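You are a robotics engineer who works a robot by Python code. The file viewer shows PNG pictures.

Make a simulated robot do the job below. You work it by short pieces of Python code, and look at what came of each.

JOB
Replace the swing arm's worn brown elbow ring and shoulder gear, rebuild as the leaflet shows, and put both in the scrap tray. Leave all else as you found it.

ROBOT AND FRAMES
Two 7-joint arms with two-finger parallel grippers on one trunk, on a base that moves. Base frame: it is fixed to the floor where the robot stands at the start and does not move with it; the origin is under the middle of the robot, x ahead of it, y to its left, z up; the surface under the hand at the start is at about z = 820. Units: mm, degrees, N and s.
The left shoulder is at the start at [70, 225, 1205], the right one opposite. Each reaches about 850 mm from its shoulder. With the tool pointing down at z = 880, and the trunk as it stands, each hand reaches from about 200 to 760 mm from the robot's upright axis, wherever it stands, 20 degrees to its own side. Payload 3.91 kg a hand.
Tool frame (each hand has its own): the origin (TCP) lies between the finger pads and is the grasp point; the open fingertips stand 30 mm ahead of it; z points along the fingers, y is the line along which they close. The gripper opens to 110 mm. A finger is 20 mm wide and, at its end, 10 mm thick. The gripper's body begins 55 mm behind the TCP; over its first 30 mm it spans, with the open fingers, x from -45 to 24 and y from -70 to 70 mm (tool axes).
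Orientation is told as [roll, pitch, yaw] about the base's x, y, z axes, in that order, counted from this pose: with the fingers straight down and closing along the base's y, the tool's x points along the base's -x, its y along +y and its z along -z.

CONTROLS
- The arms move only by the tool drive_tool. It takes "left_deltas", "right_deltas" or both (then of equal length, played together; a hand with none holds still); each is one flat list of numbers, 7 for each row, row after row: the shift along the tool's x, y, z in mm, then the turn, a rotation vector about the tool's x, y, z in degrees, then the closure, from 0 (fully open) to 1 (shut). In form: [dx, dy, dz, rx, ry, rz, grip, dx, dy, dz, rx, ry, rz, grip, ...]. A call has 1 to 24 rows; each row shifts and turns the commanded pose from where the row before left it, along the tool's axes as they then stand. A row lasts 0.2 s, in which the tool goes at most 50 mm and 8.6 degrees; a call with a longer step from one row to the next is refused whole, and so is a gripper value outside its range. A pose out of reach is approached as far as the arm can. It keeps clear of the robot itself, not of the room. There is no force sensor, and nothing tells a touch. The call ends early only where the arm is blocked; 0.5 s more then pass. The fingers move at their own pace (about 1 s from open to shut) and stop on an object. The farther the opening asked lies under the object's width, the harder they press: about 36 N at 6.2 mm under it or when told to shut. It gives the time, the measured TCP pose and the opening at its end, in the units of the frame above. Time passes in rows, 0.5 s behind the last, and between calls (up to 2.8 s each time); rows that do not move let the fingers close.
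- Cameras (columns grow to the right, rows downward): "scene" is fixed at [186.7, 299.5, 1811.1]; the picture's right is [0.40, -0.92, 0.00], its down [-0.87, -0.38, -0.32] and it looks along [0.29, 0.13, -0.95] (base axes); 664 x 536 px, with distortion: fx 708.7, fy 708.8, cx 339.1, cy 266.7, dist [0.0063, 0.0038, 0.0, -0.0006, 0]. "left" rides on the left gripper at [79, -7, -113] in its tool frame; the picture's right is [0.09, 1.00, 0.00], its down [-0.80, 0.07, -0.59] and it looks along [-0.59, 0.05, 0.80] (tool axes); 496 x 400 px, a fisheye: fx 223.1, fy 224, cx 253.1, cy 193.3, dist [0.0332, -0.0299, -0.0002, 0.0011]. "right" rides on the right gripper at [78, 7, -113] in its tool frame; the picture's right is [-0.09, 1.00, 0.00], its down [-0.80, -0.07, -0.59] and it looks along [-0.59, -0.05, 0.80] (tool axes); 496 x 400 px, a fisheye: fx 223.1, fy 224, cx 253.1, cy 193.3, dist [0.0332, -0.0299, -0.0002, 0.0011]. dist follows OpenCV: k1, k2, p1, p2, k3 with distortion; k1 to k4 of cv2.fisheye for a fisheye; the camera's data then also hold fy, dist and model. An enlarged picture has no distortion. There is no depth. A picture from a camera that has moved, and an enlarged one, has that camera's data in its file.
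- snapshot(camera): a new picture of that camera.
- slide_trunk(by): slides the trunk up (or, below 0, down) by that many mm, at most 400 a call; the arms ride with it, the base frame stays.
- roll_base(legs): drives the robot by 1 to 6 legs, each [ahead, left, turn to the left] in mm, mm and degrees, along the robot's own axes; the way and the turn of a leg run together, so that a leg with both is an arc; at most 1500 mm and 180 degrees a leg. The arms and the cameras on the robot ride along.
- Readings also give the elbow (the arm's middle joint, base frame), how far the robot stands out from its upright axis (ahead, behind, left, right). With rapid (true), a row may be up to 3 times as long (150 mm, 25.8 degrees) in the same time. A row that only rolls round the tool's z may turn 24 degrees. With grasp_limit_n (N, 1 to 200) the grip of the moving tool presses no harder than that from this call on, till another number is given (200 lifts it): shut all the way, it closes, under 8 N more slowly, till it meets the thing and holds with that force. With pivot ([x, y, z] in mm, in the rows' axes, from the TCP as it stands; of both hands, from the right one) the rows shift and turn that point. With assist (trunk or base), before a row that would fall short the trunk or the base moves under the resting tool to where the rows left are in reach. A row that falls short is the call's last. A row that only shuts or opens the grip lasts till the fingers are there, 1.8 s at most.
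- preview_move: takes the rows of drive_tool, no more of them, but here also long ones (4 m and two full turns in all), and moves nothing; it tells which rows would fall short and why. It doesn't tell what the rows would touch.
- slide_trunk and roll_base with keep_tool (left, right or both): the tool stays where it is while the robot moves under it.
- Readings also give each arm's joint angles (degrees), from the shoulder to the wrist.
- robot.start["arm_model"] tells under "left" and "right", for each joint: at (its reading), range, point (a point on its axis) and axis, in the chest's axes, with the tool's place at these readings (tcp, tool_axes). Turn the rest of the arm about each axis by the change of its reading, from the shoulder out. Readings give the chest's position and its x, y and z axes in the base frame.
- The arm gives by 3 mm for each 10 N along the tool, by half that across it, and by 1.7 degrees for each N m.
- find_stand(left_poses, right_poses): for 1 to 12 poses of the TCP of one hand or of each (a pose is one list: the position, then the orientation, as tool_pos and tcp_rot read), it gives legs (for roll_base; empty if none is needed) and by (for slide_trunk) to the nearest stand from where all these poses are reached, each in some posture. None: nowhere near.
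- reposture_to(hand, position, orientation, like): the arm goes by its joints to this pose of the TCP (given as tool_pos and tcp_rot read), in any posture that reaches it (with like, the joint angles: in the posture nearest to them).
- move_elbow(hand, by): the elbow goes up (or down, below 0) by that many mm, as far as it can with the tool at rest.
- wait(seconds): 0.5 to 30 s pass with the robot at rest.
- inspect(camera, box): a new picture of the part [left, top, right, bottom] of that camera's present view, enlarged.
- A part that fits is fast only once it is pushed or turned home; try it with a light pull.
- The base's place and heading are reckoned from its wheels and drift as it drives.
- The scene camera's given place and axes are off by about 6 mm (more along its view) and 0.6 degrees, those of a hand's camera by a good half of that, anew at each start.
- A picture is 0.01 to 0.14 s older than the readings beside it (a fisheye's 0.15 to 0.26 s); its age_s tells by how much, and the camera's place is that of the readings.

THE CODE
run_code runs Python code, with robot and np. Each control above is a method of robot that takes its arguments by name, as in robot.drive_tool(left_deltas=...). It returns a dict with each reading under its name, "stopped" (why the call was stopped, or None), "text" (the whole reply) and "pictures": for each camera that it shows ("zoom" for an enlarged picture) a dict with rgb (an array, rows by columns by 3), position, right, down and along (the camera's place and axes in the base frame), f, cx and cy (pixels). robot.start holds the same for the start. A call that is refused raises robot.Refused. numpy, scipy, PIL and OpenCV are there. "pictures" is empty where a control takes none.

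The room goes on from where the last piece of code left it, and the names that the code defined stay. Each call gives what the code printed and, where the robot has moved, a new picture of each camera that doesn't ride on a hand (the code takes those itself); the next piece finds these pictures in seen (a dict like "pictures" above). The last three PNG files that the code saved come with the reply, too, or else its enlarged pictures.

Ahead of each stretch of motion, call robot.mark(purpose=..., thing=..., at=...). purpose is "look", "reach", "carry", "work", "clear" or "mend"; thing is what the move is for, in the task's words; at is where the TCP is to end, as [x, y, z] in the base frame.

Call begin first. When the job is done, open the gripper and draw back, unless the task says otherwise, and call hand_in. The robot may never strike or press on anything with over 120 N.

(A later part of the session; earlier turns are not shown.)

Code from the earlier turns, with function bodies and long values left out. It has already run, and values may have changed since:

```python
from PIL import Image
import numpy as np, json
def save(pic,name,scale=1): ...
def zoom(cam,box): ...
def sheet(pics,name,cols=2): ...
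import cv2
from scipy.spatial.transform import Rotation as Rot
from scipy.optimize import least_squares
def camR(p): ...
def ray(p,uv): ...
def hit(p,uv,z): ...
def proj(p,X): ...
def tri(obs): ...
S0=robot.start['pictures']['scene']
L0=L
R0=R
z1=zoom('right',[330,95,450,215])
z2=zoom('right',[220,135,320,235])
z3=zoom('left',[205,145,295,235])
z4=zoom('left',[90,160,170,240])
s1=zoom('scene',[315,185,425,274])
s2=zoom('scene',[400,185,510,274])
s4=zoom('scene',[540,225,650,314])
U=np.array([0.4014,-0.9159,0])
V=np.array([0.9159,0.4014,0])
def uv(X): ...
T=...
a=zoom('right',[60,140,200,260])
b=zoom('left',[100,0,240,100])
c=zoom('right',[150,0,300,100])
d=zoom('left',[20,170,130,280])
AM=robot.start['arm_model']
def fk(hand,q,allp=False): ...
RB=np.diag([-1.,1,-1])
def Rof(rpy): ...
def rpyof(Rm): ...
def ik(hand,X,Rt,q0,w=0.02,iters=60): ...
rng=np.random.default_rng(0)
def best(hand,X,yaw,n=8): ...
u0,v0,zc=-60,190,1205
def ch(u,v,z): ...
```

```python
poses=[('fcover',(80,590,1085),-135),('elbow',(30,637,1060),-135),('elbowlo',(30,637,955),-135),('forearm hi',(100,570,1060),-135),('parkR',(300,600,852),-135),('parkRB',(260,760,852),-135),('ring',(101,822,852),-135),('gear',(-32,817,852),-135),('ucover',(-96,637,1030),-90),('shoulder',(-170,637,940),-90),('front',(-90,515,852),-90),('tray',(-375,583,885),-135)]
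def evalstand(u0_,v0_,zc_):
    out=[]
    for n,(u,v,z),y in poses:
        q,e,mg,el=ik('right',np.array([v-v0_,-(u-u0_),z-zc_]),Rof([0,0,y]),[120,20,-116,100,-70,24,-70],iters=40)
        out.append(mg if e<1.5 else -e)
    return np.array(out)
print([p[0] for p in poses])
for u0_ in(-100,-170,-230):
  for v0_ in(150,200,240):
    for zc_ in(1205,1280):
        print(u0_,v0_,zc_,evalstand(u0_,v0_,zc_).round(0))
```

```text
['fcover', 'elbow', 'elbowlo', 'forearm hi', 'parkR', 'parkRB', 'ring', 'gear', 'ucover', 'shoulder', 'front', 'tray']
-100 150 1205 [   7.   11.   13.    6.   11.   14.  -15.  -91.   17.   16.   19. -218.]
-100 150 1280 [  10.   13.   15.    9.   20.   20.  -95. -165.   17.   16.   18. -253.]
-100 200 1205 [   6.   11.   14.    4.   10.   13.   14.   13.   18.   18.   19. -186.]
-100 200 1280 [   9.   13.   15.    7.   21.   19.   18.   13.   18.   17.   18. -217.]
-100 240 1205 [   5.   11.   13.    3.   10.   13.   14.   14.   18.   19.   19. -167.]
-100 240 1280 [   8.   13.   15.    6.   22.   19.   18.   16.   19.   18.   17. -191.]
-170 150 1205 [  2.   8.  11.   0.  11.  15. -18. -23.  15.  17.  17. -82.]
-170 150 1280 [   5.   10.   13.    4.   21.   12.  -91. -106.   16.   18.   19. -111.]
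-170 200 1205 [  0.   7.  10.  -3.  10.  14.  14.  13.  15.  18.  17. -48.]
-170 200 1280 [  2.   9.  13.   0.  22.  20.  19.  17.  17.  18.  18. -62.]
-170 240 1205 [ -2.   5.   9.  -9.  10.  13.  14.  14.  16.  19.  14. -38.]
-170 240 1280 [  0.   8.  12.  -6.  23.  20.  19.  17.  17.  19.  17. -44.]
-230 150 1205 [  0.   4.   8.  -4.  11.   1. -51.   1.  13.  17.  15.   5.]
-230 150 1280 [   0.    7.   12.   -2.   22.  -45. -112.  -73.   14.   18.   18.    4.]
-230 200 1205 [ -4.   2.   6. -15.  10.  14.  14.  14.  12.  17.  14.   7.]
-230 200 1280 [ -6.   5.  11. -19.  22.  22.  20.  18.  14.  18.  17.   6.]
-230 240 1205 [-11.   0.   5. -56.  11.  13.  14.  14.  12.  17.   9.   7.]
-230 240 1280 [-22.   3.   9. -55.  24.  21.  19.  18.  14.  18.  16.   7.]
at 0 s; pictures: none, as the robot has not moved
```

```python
posesL=[('elbow',(30,637,1030),-45),('elbowlo',(30,637,950),-45),('ucover',(-96,637,1030),-90),('shoulder',(-170,637,940),-90),('shoulderhi',(-170,637,1020),-90),('front',(-200,515,852),-90),('parkL',(-290,650,852),-90),('tray',(-395,583,885),-90),('gear',(-32,817,852),-30)]
def evalL(u0_,v0_,zc_,q0):
    out=[]
    for n,(u,v,z),y in posesL:
        q,e,mg,el=ik('left',np.array([v-v0_,-(u-u0_),z-zc_]),Rof([0,0,y]),q0,iters=40)
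        out.append(mg if e<1.5 else -e)
    return np.array(out)
print([p[0] for p in posesL])
for u0_ in(0,-50,-100):
  for v0_ in(200,240):
    for zc_ in(1205,1280):
        print(u0_,v0_,zc_,evalL(u0_,v0_,zc_,[-45,125,18,117,-51,8,49]).round(0),evalL(u0_,v0_,zc_,[112,29,-116,107,-70,14,75]).round(0),evalstand(u0_,v0_,zc_).round(0))
```

```text
['elbow', 'elbowlo', 'ucover', 'shoulder', 'shoulderhi', 'front', 'parkL', 'tray', 'gear']
0 200 1205 [-151. -173.  -29.    0.    1.    6.    7.   27. -284.] [14. 14. 13. 12.  9. 11. 12.  5. 12.] [  13.   16.   17.   13.   11.   14.   13.  -29.   15.   -5.   15. -345.]
0 200 1280 [-171. -210.  -31.  -11.    0.  -46.  -32.   13. -334.] [14. 14. 15. 14. 11. 17. 18. 16.  1.] [  15.   17.   17.   15.   19.   19.   17. -118.   15.  -13.   16. -385.]
0 240 1205 [-135. -159.  -16.    3.    4.    5.   10.   23. -249.] [15. 15. 14. 11.  9.  6. 11.  4. 11.] [  14.   17.   18.   13.   10.   14.   14.    9.   17.    2.   13. -334.]
0 240 1280 [-157. -198.  -20.    0.    3.  -49.  -15.   20. -302.] [15. 14. 15. 13. 11. 17. 18. 18. 13.] [  16.   18.   18.   12.   19.   18.   17.    2.   16.    1.   14. -373.]
-50 200 1205 [-205. -227.  -71.  -17.  -14.   -6.    3.   23. -325.] [14. 13. 15. 14. 12. 13. 13.  6.  1.] [  10.   14.   16.    9.   10.   14.   13.    9.   19.   10.   19. -272.]
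-50 200 1280 [-225. -262.  -89.  -63.  -16.  -96.  -62.    9. -372.] [ 13.  13.  16.  15.  14.  16.  18.  16. -92.] [  12.   15.   16.   11.   20.   19.   18.  -32.   19.    9.   17. -308.]
-50 240 1205 [-190. -214.  -56.   -8.   -5.   -9.    6.   18. -292.] [14. 14. 16. 14. 12.  8. 12.  4. 10.] [  10.   14.   16.    9.   10.   13.   14.   13.   20.   11.   19. -256.]
-50 240 1280 [-212. -250.  -72.  -46.   -8. -102.  -38.   14. -342.] [14. 13. 17. 15. 14. 15. 18. 16.  7.] [  12.   16.   16.    8.   21.   19.   17.   16.   20.   11.   17. -288.]
-100 200 1205 [-260. -281. -123.  -69.  -49.  -67.  -12.   17. -367.] [ 10.  10.  17.  16.  15.  15.  14.   7. -73.] [   6.   11.   14.    4.   10.   13.   14.   13.   18.   18.   19. -186.]
-100 200 1280 [-279. -314. -143. -115.  -66. -144.  -99.    5. -411.] [  10.   10.   17.   16.   16.   16.   18.   15. -163.] [   9.   13.   15.    7.   21.   19.   18.   13.   18.   17.   18. -217.]
-100 240 1205 [-245. -268. -107.  -52.  -35.  -72.    1.   15. -337.] [13. 12. 18. 16. 15. 12. 13.  5.  0.] [   5.   11.   13.    3.   10.   13.   14.   14.   18.   19.   19. -167.]
-100 240 1280 [-266. -303. -128. -100.  -49. -150.  -78.    8. -384.] [ 12.  11.  18.  16.  16.  15.  17.  15. -31.] [   8.   13.   15.    6.   22.   19.   18.   16.   19.   18.   17. -191.]
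at 0 s; pictures: none, as the robot has not moved
```

```python
def B(u,v,z): return u*U+v*V+np.array([0,0,z])
ST={}
def upd(r):
    for k,v in r.items():
        if k not in('pictures','text'): ST[k]=v
    return r
upd(robot.start)
def show(r,h=None):
    upd(r)
    s='t %s stopped %s'%(r.get('t'),r.get('stopped'))
    for hh in (['left','right'] if h is None else [h]):
        s+='\n %s pos %s rot %s w %s q %s'%(hh,ST[hh+'_tool_pos'],ST[hh+'_tcp_rot'],ST[hh+'_grip_width'],ST[hh+'_joint angles'])
    print(s)
robot.mark(purpose='reach',thing='forearm cover of the swing arm',at=B(80,590,1080).round().tolist())
r=robot.slide_trunk(by=50);show(r)
r=robot.roll_base(legs=[[214,88.7,23.8]]);print(r['text']);upd(r)
print(r['pictures'].keys())
```

```text
t 1.2 stopped None
 left pos [301.6, 414.9, 1159.5] rot [-0.2, 0.3, 0.1] w 110.2 q [24.9, 133.2, -13.6, 127.7, -76.4, 40.4, 117.8]
 right pos [435.8, 86.5, 1125.6] rot [0.0, 0.1, 0.0] w 110.0 q [136.6, -6.3, -118.6, 89.0, -55.8, 46.7, -172.2]
t: 3.6
left_tool_pos: [305.9, 628.4, 1158.2]
left_tcp_rot: [-0.2, 0.3, 23.1]
left_grip_width: 110.2
left_joint angles: [24.9, 133.2, -13.5, 127.7, -76.5, 40.4, 117.8]
left_elbow: [17.7, 538.9, 1445.6]
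right_tool_pos: [559.0, 380.9, 1125.1]
right_tcp_rot: [-0.1, 0.2, 23.3]
right_grip_width: 110.0
right_joint angles: [136.6, -6.4, -118.6, 88.8, -55.8, 46.9, -172.2]
right_elbow: [517.8, 76.9, 1462.2]
trunk travel left (down, up): [-750.0, 190.0]
robot x, y, heading: [193.1, 129.5, 23.3]
stands out: [484.0, 265.0, 529.0, 282.0]
chest position: [194.0, 132.8, 1254.4]
chest axes: [[0.9192, 0.3938, -0.004], [-0.3938, 0.9192, -0.003], [0.0025, 0.0043, 1.0]]
dict_keys([])
at 4 s; pictures: scene
```

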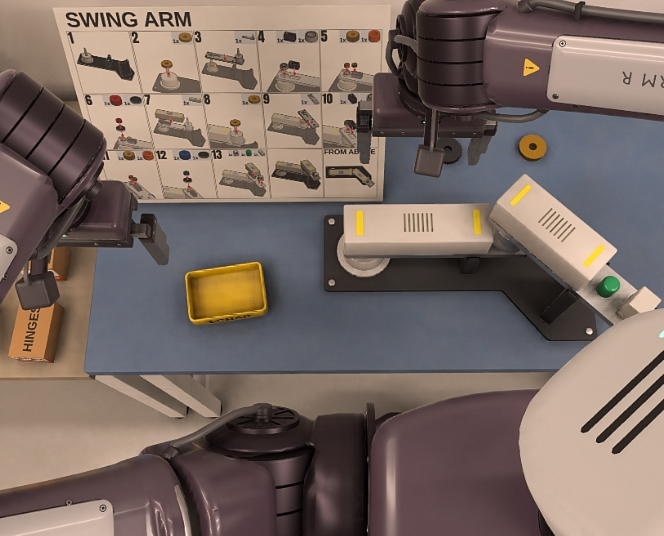

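```python
PICS=[]
def tag(p,cam):
    p['cam']=cam;p['t']=ST['t']
    if cam!='scene': p['tp']=np.array(ST[cam+'_tool_pos']);p['tr']=np.array(ST[cam+'_tcp_rot'])
    p['id']=len(PICS);PICS.append(p);return p
def snap(cam):
    r=robot.snapshot(camera=cam);upd(r);return tag(r['pictures'][cam],cam)
def zoom(cam,box):
    r=robot.inspect(camera=cam,box=[int(round(b)) for b in box]);return tag(r['pictures']['zoom'],cam)
L1=snap('left');R1=snap('right');S1=snap('scene')
save(L1,'a.png',2);save(R1,'b.png',2)
print(robot.snapshot(camera='right')['text'])
```

```text
taken
at 4 s; pictures: a.png, b.png
```

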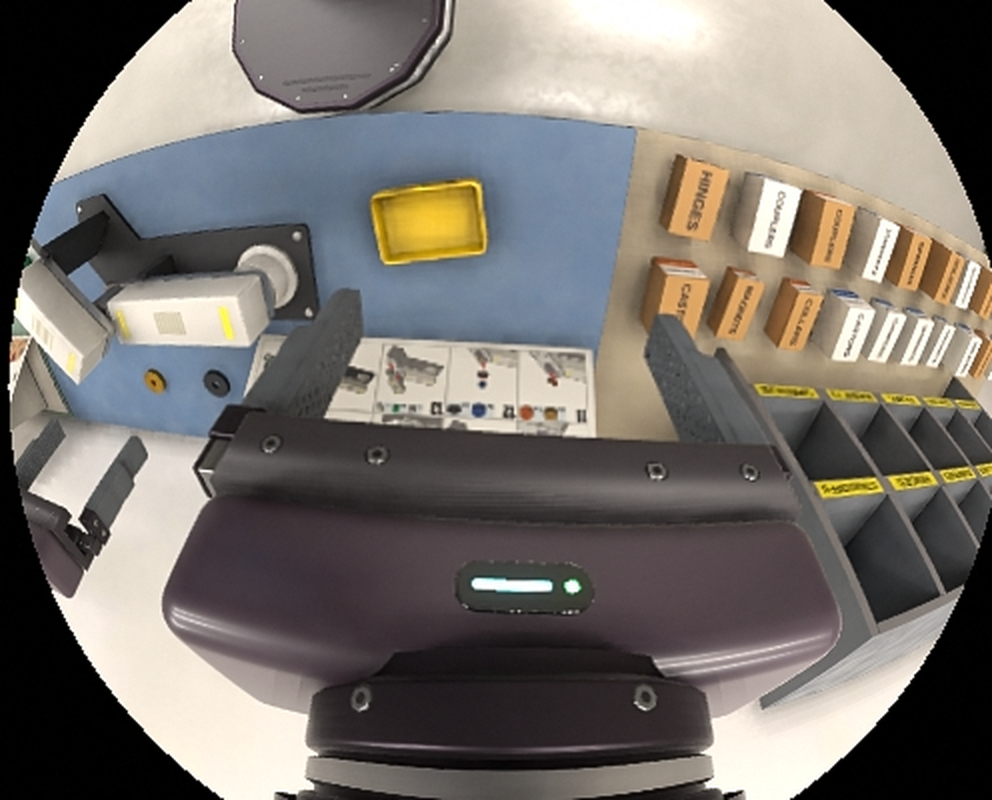

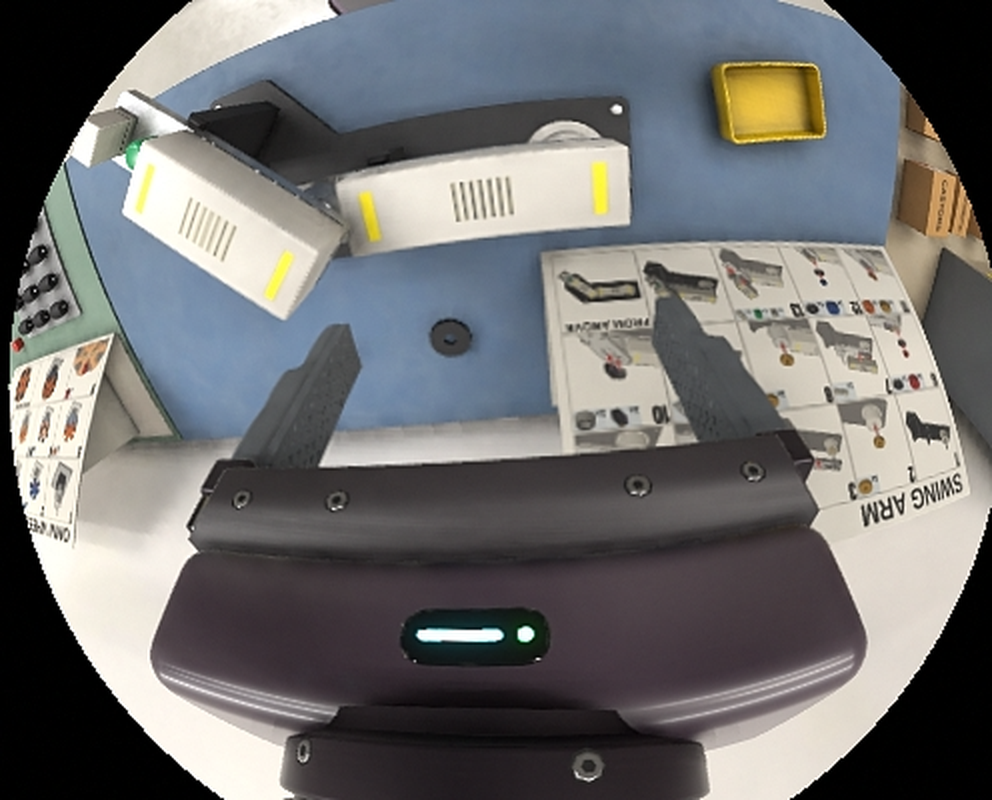

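```python
from scipy import ndimage as ndi
def zoomat(full,X,half,minpx=12):
    cam=full['cam'];c=proj(full,X);X=np.array(X,float)
    d=X-np.array(full['position']);d/=np.linalg.norm(d)
    a=np.cross(d,full['down']);a/=np.linalg.norm(a);b=np.cross(d,a)
    P=proj(full,[X+half*s*e for e in(a,b) for s in(1,-1)])
    h=max(minpx,np.abs(P-c).max());H,W=full['rgb'].shape[:2]
    hx=h*(664/536 if cam=='scene' else 1)
    return zoom(cam,[max(0,c[0]-hx),max(0,c[1]-h),min(W,c[0]+hx),min(H,c[1]+h)])
def quad(p,near):
    im=p['rgb'].astype(float);y=(im[...,0]+im[...,1])/2-im[...,2]
    lab,n=ndi.label(y>100)
    if n==0: return None
    cs=np.array(ndi.center_of_mass(y>100,lab,range(1,n+1)))[:,::-1];sz=ndi.sum(y>100,lab,range(1,n+1))
    dd=np.linalg.norm(cs-near,axis=1)+1e4*(sz<100);k=np.argmin(dd)+1
    m=lab==k
    if m[0].any() or m[-1].any() or m[:,0].any() or m[:,-1].any(): return None
    thr=(np.median(y[m])+np.median(y[ndi.binary_dilation(m,iterations=7)&~ndi.binary_dilation(m,iterations=4)]))/2
    m2=ndi.binary_dilation(m,iterations=3)&(y>thr)
    c=max(cv2.findContours(m2.astype(np.uint8),cv2.RETR_EXTERNAL,cv2.CHAIN_APPROX_NONE)[0],key=len)
    hull=cv2.convexHull(c)
    for eps in np.linspace(1,15,30):
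        q=cv2.approxPolyDP(hull,eps,True)
        if len(q)<=4:break
    if len(q)!=4: return None
    q=q[:,0].astype(float);lines=[]
    for i in range(4):
        a,b=q[i],q[(i+1)%4];t=(b-a)/np.linalg.norm(b-a);nn=np.array([t[1],-t[0]])
        if nn@(a-q.mean(0))<0: nn=-nn
        pts=[]
        for s in np.linspace(.2,.8,15):
            o=a+s*(b-a);ss=np.linspace(-4,4,33);pp=o+ss[:,None]*nn
            v=ndi.map_coordinates(y,[pp[:,1],pp[:,0]],order=1)
            i0=np.where((v[:-1]>=thr)&(v[1:]<thr))[0]
            if len(i0): i0=i0[0];pts.append(pp[i0]+(v[i0]-thr)/(v[i0]-v[i0+1])*(pp[i0+1]-pp[i0]))
        if len(pts)<4: return None
        pts=np.array(pts);mu=pts.mean(0);nv=np.linalg.svd(pts-mu)[2][1];lines.append((nv,nv@mu))
    return np.array([np.linalg.solve([lines[i-1][0],lines[i][0]],[lines[i-1][1],lines[i][1]]) for i in range(4)])
OBS=[]  # (pic,name,uv)
FD=(U-V)/np.sqrt(2);FN=(U+V)/np.sqrt(2)
STR={'y1':[B(-172,637,952),U,V],'y2':[B(-22,638,952),U,V],'y3':[hit(S0,(521,195),1003),FD,FN],'y4':[hit(S0,(594,256),1003),FD,FN]}
def obs_stripes(full,names=None,half=35):
    zs=[]
    for n,(X,a,b) in STR.items():
        if names and n not in names: continue
        try: z=zoomat(full,X,half)
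        except Exception as e: print(n,e);continue
        zs.append(z);q=quad(z,proj(z,X))
        if q is None: print(full['cam'],n,'none');continue
        W=hit(z,q,X[2]);c=W.mean(0)
        for w,px in zip(W,q): OBS.append((z,n+('+' if (w-c)@a>0 else '-')+('+' if (w-c)@b>0 else '-'),px))
        print(full['cam'],n,uv(c),np.linalg.norm(W-np.roll(W,1,0),axis=1))
    return zs
zs=obs_stripes(S1)+obs_stripes(R1)+obs_stripes(L1,['y1','y2','y3'])
sheet(zs[4:],'a.png',4)
```

```text
scene y1 [-172.64  643.69  952.  ] [ 9.36 34.7   9.38 34.69]
scene y2 [-19.04 644.88 952.  ] [ 9.32 34.71  9.44 34.79]
scene y3 [  27.15  660.33 1003.  ] [35.38  6.9  35.38  6.91]
scene y4 [ 108.86  579.78 1003.  ] [35.4   6.92 35.4   6.91]
right y1 [-185.97  646.44  952.  ] [ 9.3  34.34  9.29 34.36]
right y2 [-34.06 649.29 952.  ] [34.24  9.32 34.3   9.22]
right y3 [  15.8   663.51 1003.  ] [36.23  7.12 36.24  7.1 ]
right y4 [ 101.03  581.77 1003.  ] [36.19  7.03 36.2   7.06]
left y1 [-202.79  636.63  952.  ] [33.26  9.07 33.26  9.04]
left y2 [-54.64 639.13 952.  ] [33.14  9.1  33.19  8.86]
left y3 [   4.25  657.52 1003.  ] [34.45  6.72 34.47  6.67]
at 4 s; pictures: a.png
```

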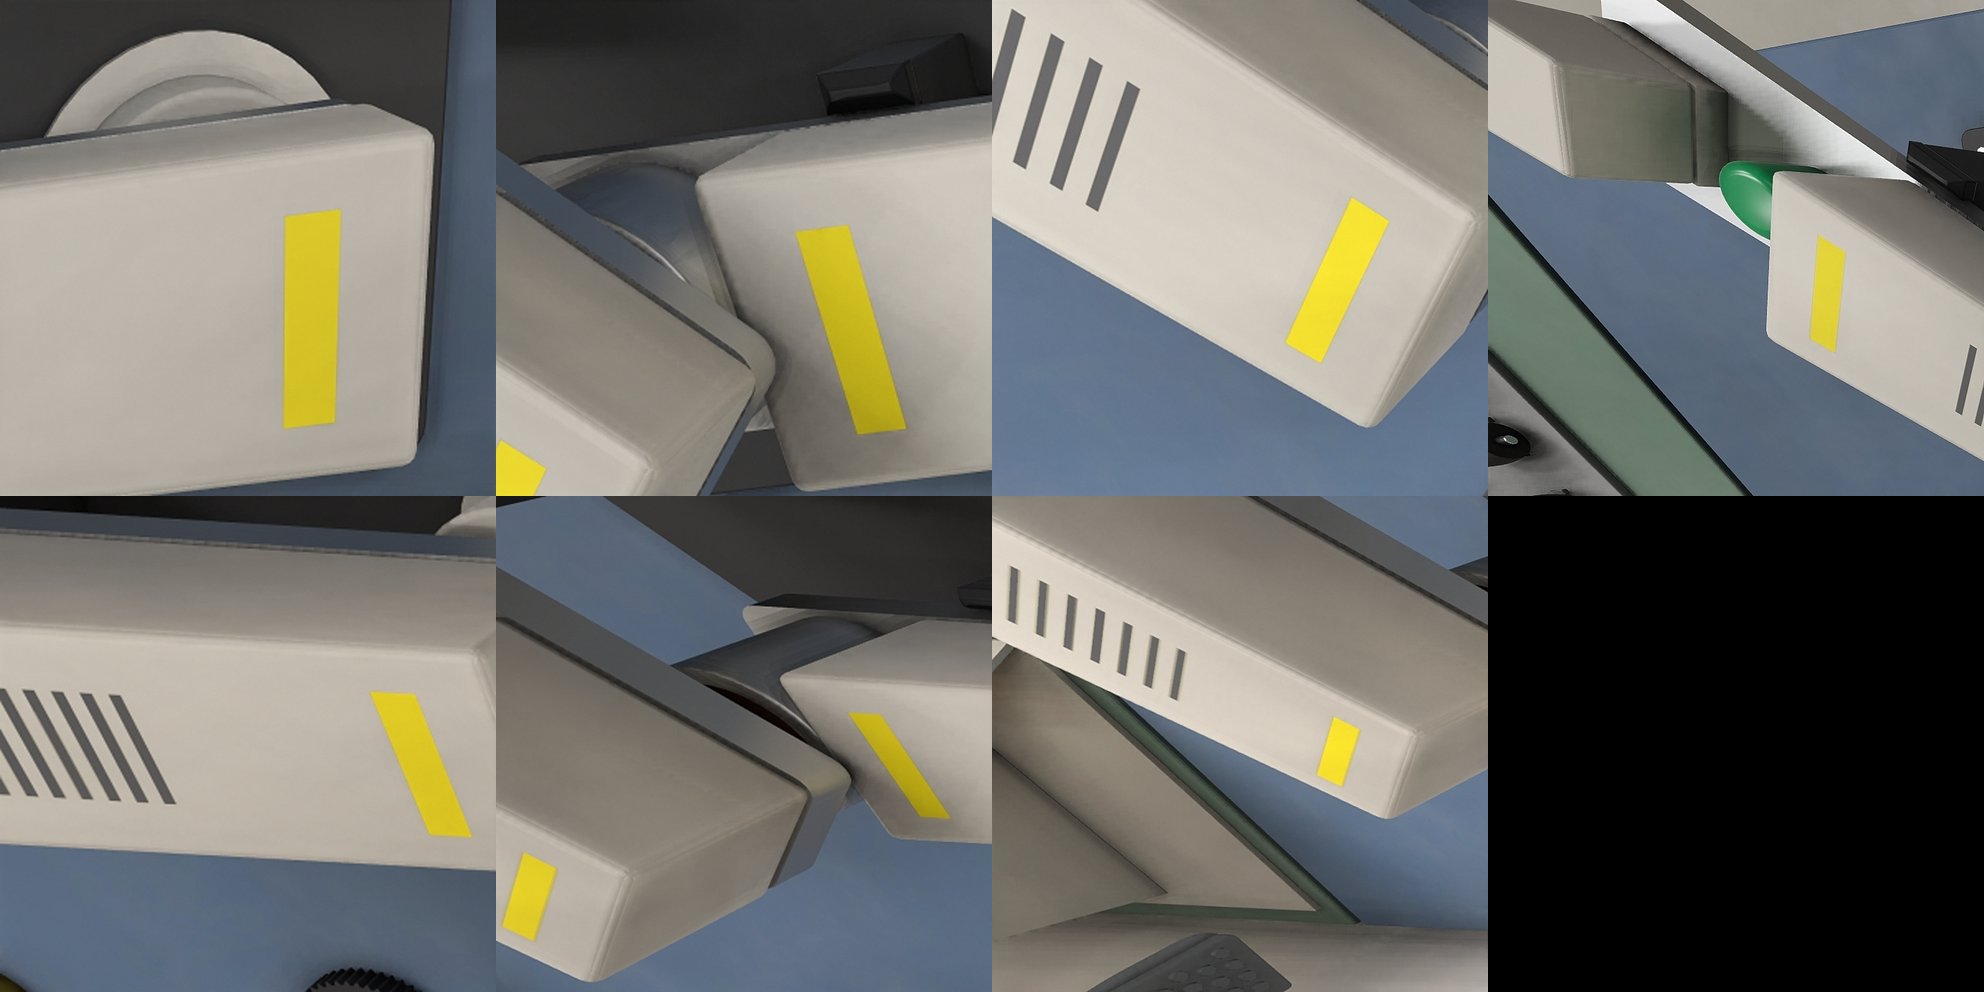

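```python
G={'sFL':(-235,592,828),'sBL':(-232,690,828),'sEnd':(140,525,828),'gear':(-45,820,828),'ring':(88,825,830),'leafR':(-148,738,822),'leafL':(-565,735,822)}
zz={}
for full,names in((S1,['sFL','sBL','sEnd','ring','leafR']),(R1,['sFL','sEnd','gear','leafR','leafL']),(L1,['sFL','sBL','sEnd','gear','ring','leafR','leafL'])):
    for n in names:
        X=B(*G[n])+(U*12 if full['cam']=='scene' else 0)
        zz[full['cam'],n]=zoomat(full,X,30)
from PIL import ImageDraw
def grid(p,step=50,marks=None):
    im=Image.fromarray(p['rgb'].astype(np.uint8));d=ImageDraw.Draw(im)
    for x in range(0,im.width,step): d.line([(x,0),(x,6)],fill=(255,0,0));d.text((x+2,6),str(x),fill=(255,0,0))
    for y in range(0,im.height,step): d.line([(0,y),(6,y)],fill=(255,0,0));d.text((7,y),str(y),fill=(255,0,0))
    if marks is not None:
        for m in np.asarray(marks).reshape(-1,2):
            if np.all(np.isfinite(m)) and np.abs(m).max()<1e4: d.ellipse([m[0]-1,m[1]-1,m[0]+1,m[1]+1],fill=(0,255,0))
    return {'rgb':np.array(im)}
sheet([grid(v) for k,v in zz.items() if k[0]=='scene'],'a.png',3)
sheet([grid(v) for k,v in zz.items() if k[0]=='right'],'b.png',3)
sheet([grid(v) for k,v in zz.items() if k[0]=='left'],'c.png',4)
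```

```text
at 4 s; pictures: a.png, b.png, c.png
```

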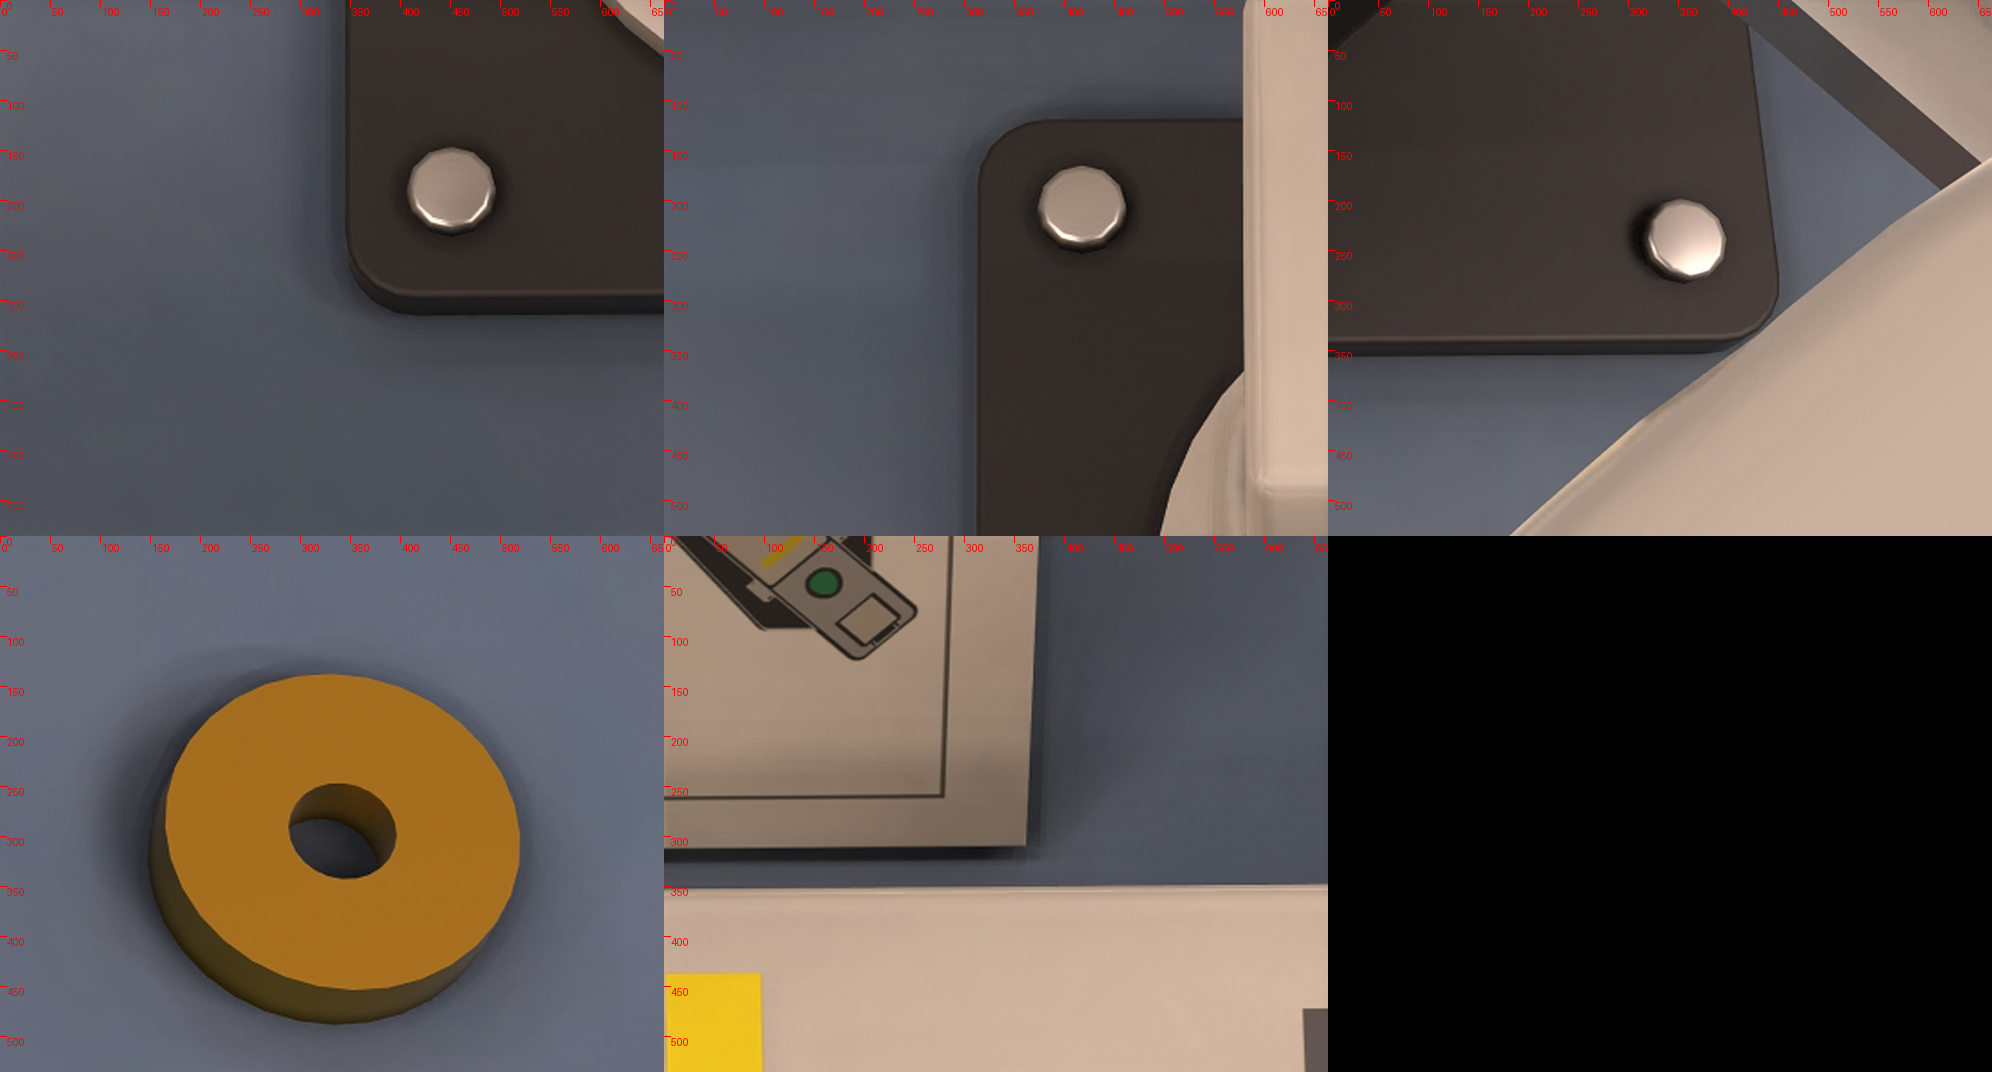

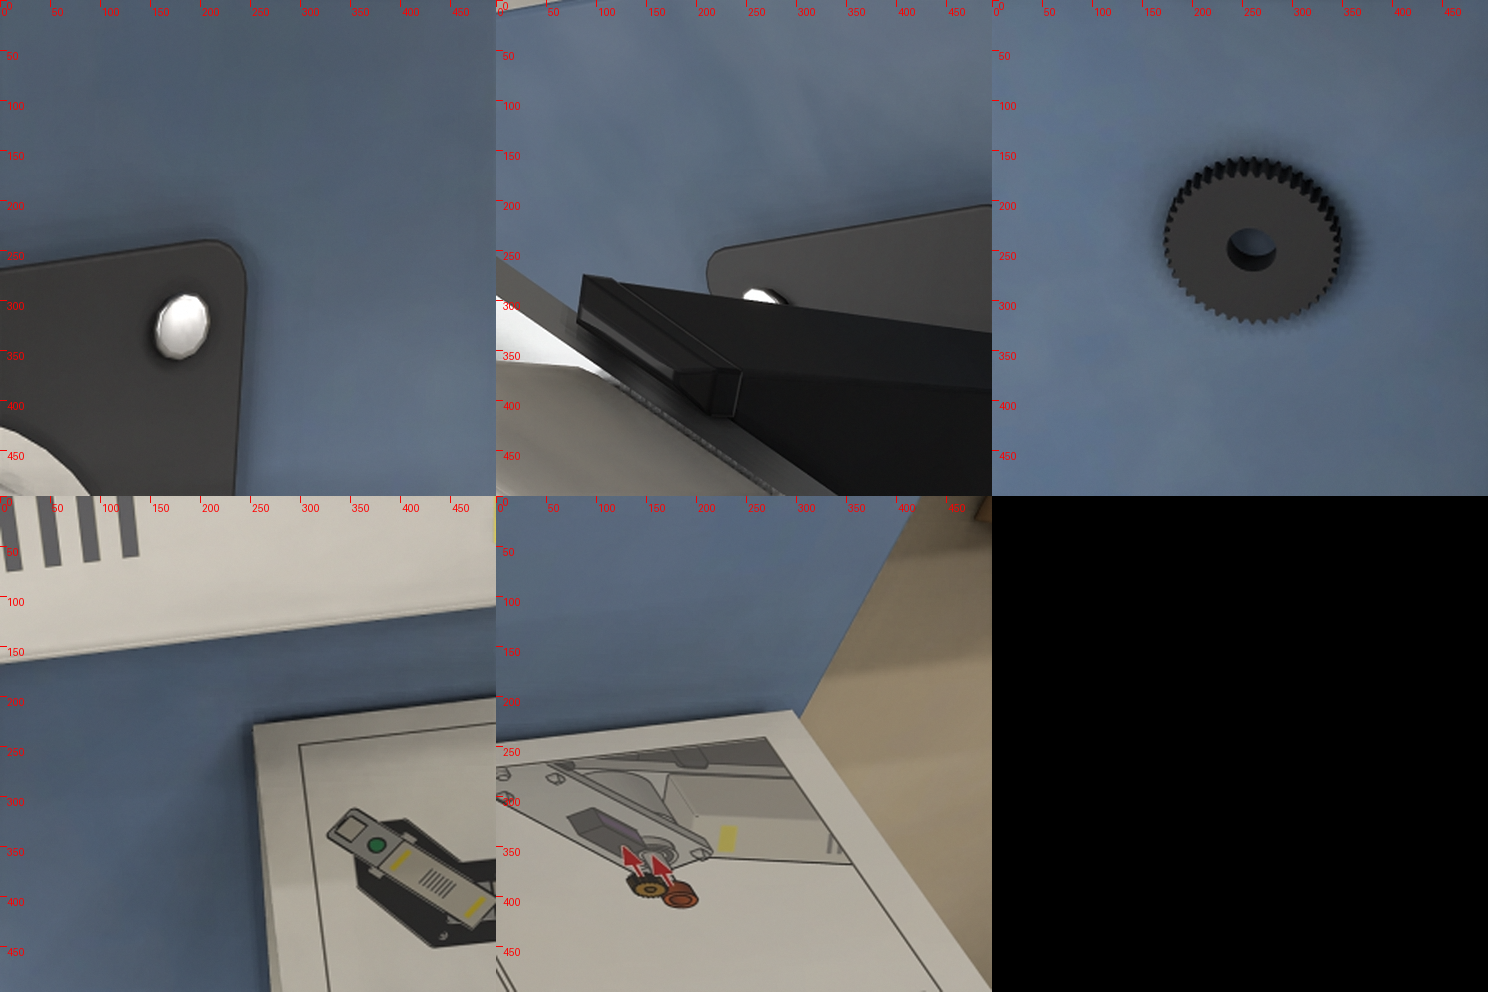

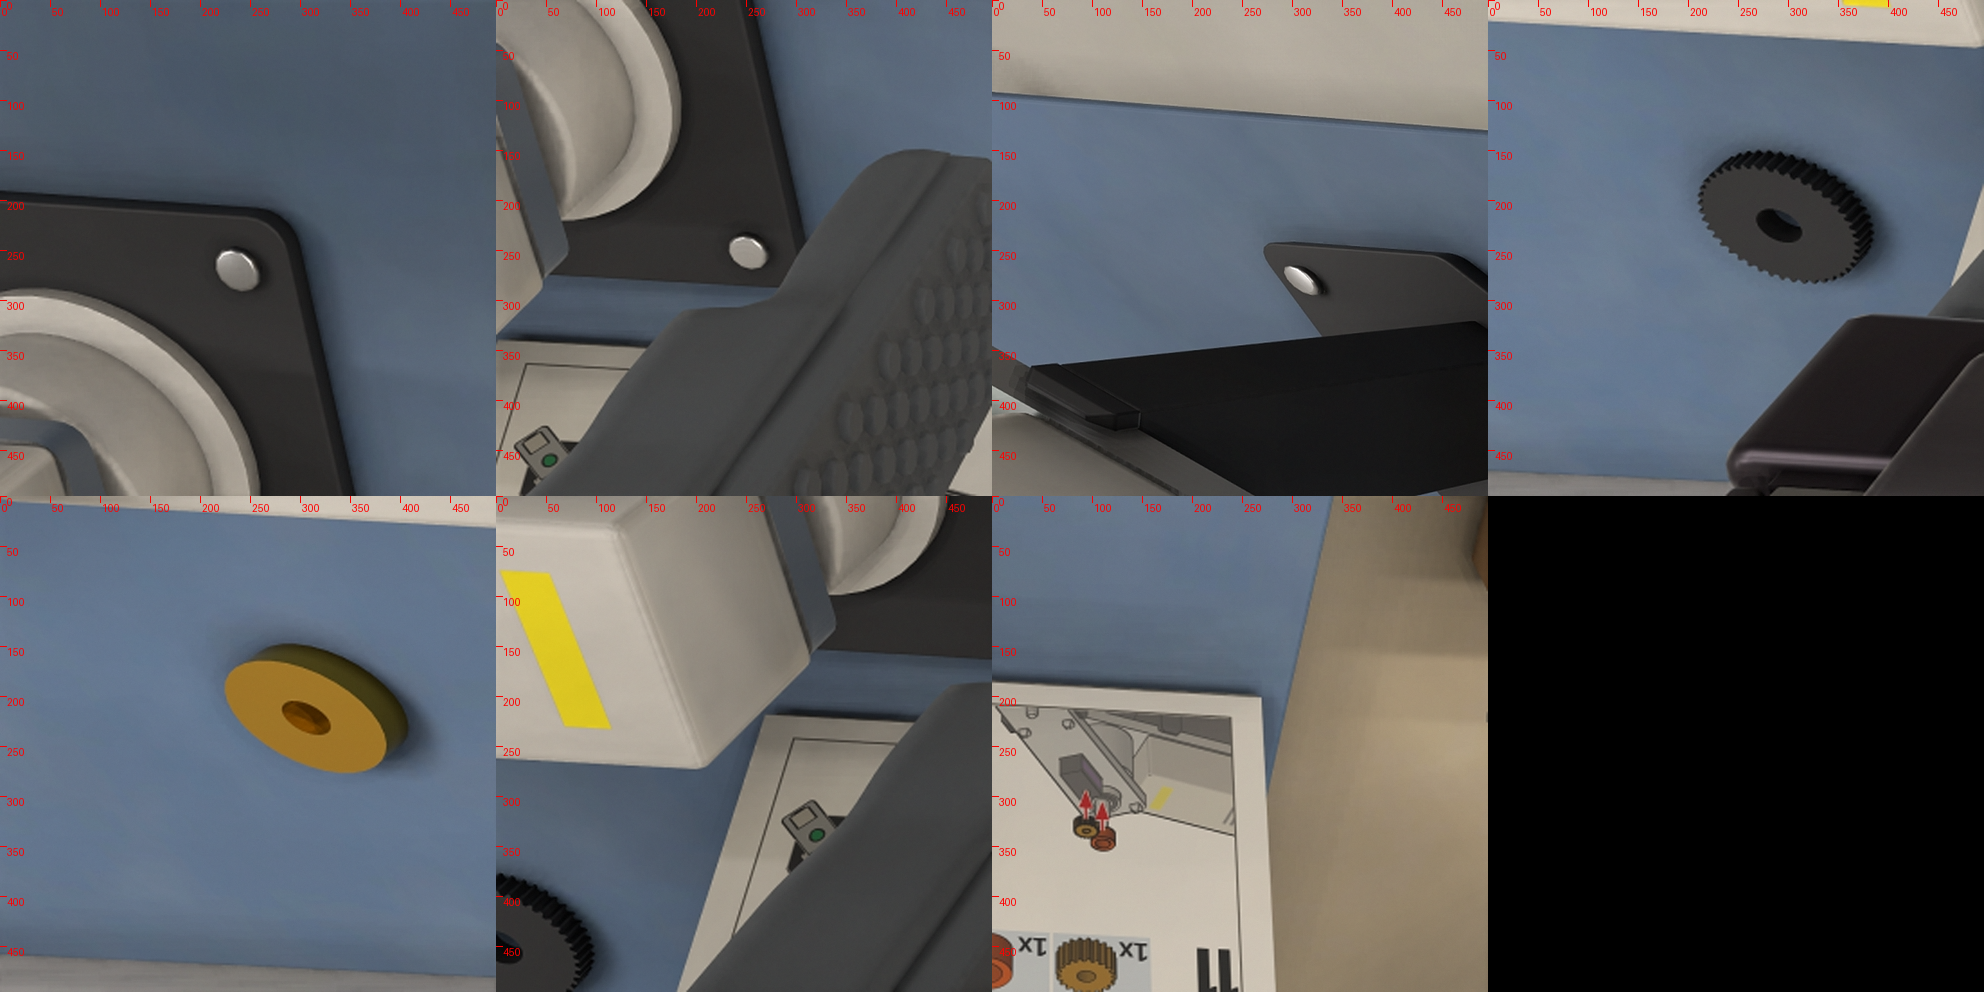

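```python
man={('scene','sFL'):(451.5,186),('scene','sBL'):(418,203),('scene','sEnd'):(359,236),('scene','ring'):(342.7,295),('scene','leafR'):(279,260.5),
('right','sFL'):(183,327),('right','gear'):(260,249.5),('right','leafR'):(299,248.5),('right','leafL'):(270,242),
('left','sFL'):(236.5,270.5),('left','sBL'):(251.5,253.5),('left','sEnd'):(308,280),('left','gear'):(291,225.5),('left','ring'):(306,222),('left','leafR'):(298,242.5),('left','leafL'):(239,221)}
for k,px in man.items(): OBS.append((zz[k],k[1],np.array(px,float)))
zL=zoomat(S1,B(-540,745,835),25)
CAL={c:np.zeros(6) for c in('scene','left','right')};PN={};PT={}
def corr(p,cal=None,pn=None):
    cal=CAL[p['cam']] if cal is None else cal
    if pn is None: pn=PN.get((p['cam'],p['t']),np.zeros(6))
    Rc=camR(p);u_,_,vt=np.linalg.svd(Rc);Rc=(u_@vt).T
    pos=np.array(p['position'],float)+Rc@cal[:3];Rc=Rc@Rot.from_rotvec(np.radians(cal[3:])).as_matrix()
    if p['cam']!='scene':
        Rn=Rot.from_rotvec(np.radians(pn[3:])).as_matrix();pos=p['tp']+Rn@(pos-p['tp'])+pn[:3];Rc=Rn@Rc
    q=dict(p);q['position']=pos;q['right'],q['down'],q['along']=Rc.T;return q
EXTRA=[]
def BA(verbose=True,sig=0.02):
    from collections import Counter
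    cnt=Counter(n for n,_ in set((n,(p['cam'],p['t'] if p['cam']!='scene' else 0)) for p,n,_ in OBS))
    obs=[o for o in OBS if cnt[o[1]]>=2];names=sorted(set(o[1] for o in obs))
    keys=sorted(set((p['cam'],p['t']) for p,_,_ in obs if p['cam']!='scene'))
    cams=['scene','left','right']
    for n in names:
        if n not in PT: PT[n]=tri([(corr(p),px) for p,m,px in obs if m==n])[0]
    x0=np.r_[np.concatenate([CAL[c] for c in cams]),np.concatenate([PN.get(k,np.zeros(6)) for k in keys]),np.concatenate([PT[n] for n in names])]
    groups={}
    for p,n,px in obs:
        g=groups.setdefault((p['cam'],p['t'] if p['cam']!='scene' else 0),[p,[],[]])
        g[1].append(names.index(n));g[2].append(np.linalg.solve(camR(p).T,ray(p,px)[0]))
    def un(x):
        cal={c:x[6*i:6*i+6] for i,c in enumerate(cams)};pn={k:x[18+6*i:24+6*i] for i,k in enumerate(keys)}
        return cal,pn,x[18+6*len(keys):].reshape(-1,3)
    def res(x,det=False):
        cal,pn,P=un(x);r=[];D={}
        for k,(p,idx,d) in groups.items():
            q=corr(p,cal[k[0]],pn.get(k,np.zeros(6)));c=(P[idx]-q['position'])@camR(q).T;n=np.linalg.norm(c,axis=1)[:,None]
            d=np.array(d);e=c/n-d/np.linalg.norm(d,axis=1)[:,None]
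            r.append((np.degrees(e)/(sig*0.5 if k[0]=='scene' else sig*2)).ravel());D[k]=[(names[i],round(float(v),2)) for i,v in zip(idx,np.linalg.norm(e*n,axis=1))]
        if det: return D
        r.append(cal['scene']/[10,10,10,.7,.7,.7])
        for c in cams[1:]: r.append(cal[c]/[2.5,2.5,2.5,.3,.3,.3])
        for k in keys: r.append(pn[k]/[.35,.35,.35,.08,.08,.08])
        Pd=dict(zip(names,P))
        for f in EXTRA: r.append(np.atleast_1d(f(cal,Pd)))
        return np.concatenate(r)
    s=least_squares(res,x0,loss='soft_l1',f_scale=2.0)
    cal,pn,P=un(s.x);CAL.update(cal);PN.update(pn);PT.update(dict(zip(names,P)))
    cov=np.linalg.pinv(s.jac.T@s.jac);sd=np.sqrt(np.diag(cov))
    if verbose:
        for i,c in enumerate(cams): print(c,CAL[c],'+-',sd[6*i:6*i+6])
        for k,v in res(s.x,True).items(): print(k,'pn',PN.get(k),'rms',np.sqrt(np.mean([a[1]**2 for a in v])).round(2),'worst',sorted(v,key=lambda a:-a[1])[:3])
        for i,n in enumerate(names):
            if n[-2:] not in('+-','-+','--'): print(n,uv(PT[n]),sd[18+6*len(keys)+3*i:][:3])
def flat(cal,P):
    r=[]
    for grp in(['y1','y2'],['y3','y4']):
        z=np.array([P[n][2] for n in P if n[:2] in grp and len(n)==4]);r+=list((z-z.mean())/0.3)
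    z=np.array([P[n][2] for n in('sFL','sBL','sEnd')]);r+=list((z-z.mean())/0.2)
    return np.array(r)
EXTRA.append(flat)
BA()
save(grid(zL),'a.png')
```

```text
scene [-6.83 -3.88 -4.01 -0.26 -0.53 -0.5 ] +- [3.15 2.97 5.88 0.19 0.18 0.2 ]
left [-1.04  1.78 -3.29 -0.42 -0.04  0.01] +- [2.35 2.08 2.4  0.19 0.18 0.18]
right [ 0.64 -2.31  3.43 -0.02 -0.02  0.11] +- [2.25 2.14 2.56 0.2  0.18 0.19]
('scene', 0) pn None rms 0.02 worst [('y3-+', 0.03), ('y3++', 0.03), ('y3+-', 0.03)]
('right', 3.6) pn [-0.    0.01 -0.07  0.   -0.01 -0.01] rms 0.06 worst [('leafL', 0.2), ('leafR', 0.08), ('y3-+', 0.07)]
('left', 3.6) pn [ 0.   -0.02  0.06  0.01 -0.02 -0.  ] rms 0.08 worst [('leafL', 0.16), ('y2-+', 0.11), ('y3-+', 0.11)]
gear [-49.35 818.47 827.1 ] [4.86 2.54 5.35]
leafL [-560.34  727.42  831.07] [3.05 4.29 5.43]
leafR [-160.33  734.73  830.18] [3.73 2.22 5.12]
ring [ 83.38 824.15 827.77] [5.37 3.26 5.35]
sBL [-227.99  695.91  829.14] [3.33 2.16 5.03]
sEnd [141.07 531.05 829.13] [3.56 4.26 5.03]
sFL [-226.37  599.94  829.12] [2.81 2.06 5.03]
y1++ [-183.78  666.33  939.77] [3.02 2.05 4.01]
y2++ [-27.68 668.87 939.8 ] [3.53 2.65 4.02]
y3++ [  26.07  671.84 1004.82] [3.66 2.95 3.56]
y4++ [ 108.68  592.1  1004.88] [3.47 3.72 3.55]
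at 4 s; pictures: a.png
```

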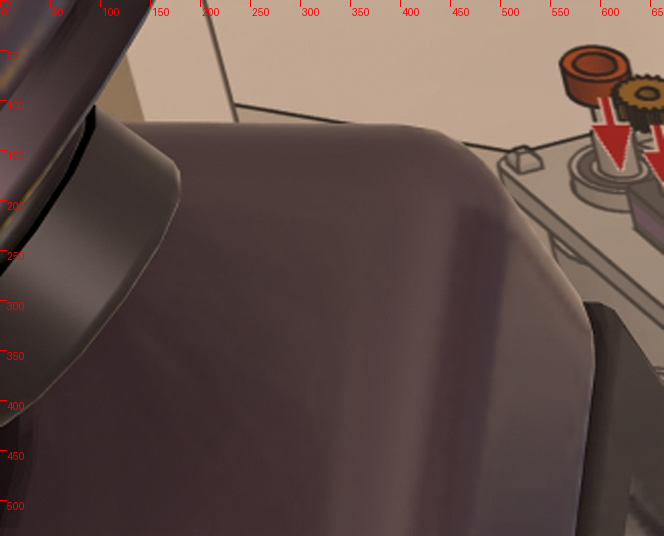

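```python
def T2W(p,x): return p['tp']+np.asarray(x,float)@Rof(p['tr']).T
def W2T(p,X): return (np.asarray(X,float)-p['tp'])@Rof(p['tr'])
fz={}
out=[]
for full in(R1,L1):
    for s in(-1,1):
        z=zoomat(full,T2W(full,[0,s*57,15]),26);fz[full['cam'],s]=z
        M=[[x,s*55,zz_] for x in(-10,10) for zz_ in(30,20,10,0)]+[[x,s*65,30] for x in(-10,10)]
        g=grid(z,marks=proj(z,T2W(full,M)));g['rgb']=np.clip((g['rgb']/255.)**0.7*255,0,255);out.append(g)
sheet(out,'a.png',2)
Image.open('a.png').resize((1488,1488),Image.LANCZOS).save('a.png')
out=[]
for full,o in((S1,R1),(S1,L1),(L1,R1)):
  for s in(-1,1):
    if o is L1 and s==1: continue
    z=zoomat(full,T2W(o,[0,s*57,15]),30);fz[full['cam'],o['cam'],s]=z
    M=[[x,s*55,zz_] for x in(-10,10) for zz_ in(30,20,10,0)]+[[x,s*65,30] for x in(-10,10)]
    g=grid(z,marks=proj(corr(z),T2W(o,M)));g['rgb']=np.clip((g['rgb']/255.)**0.7*255,0,255);out.append(g)
sheet(out,'b.png',3)
```

```text
at 4 s; pictures: a.png, b.png
```

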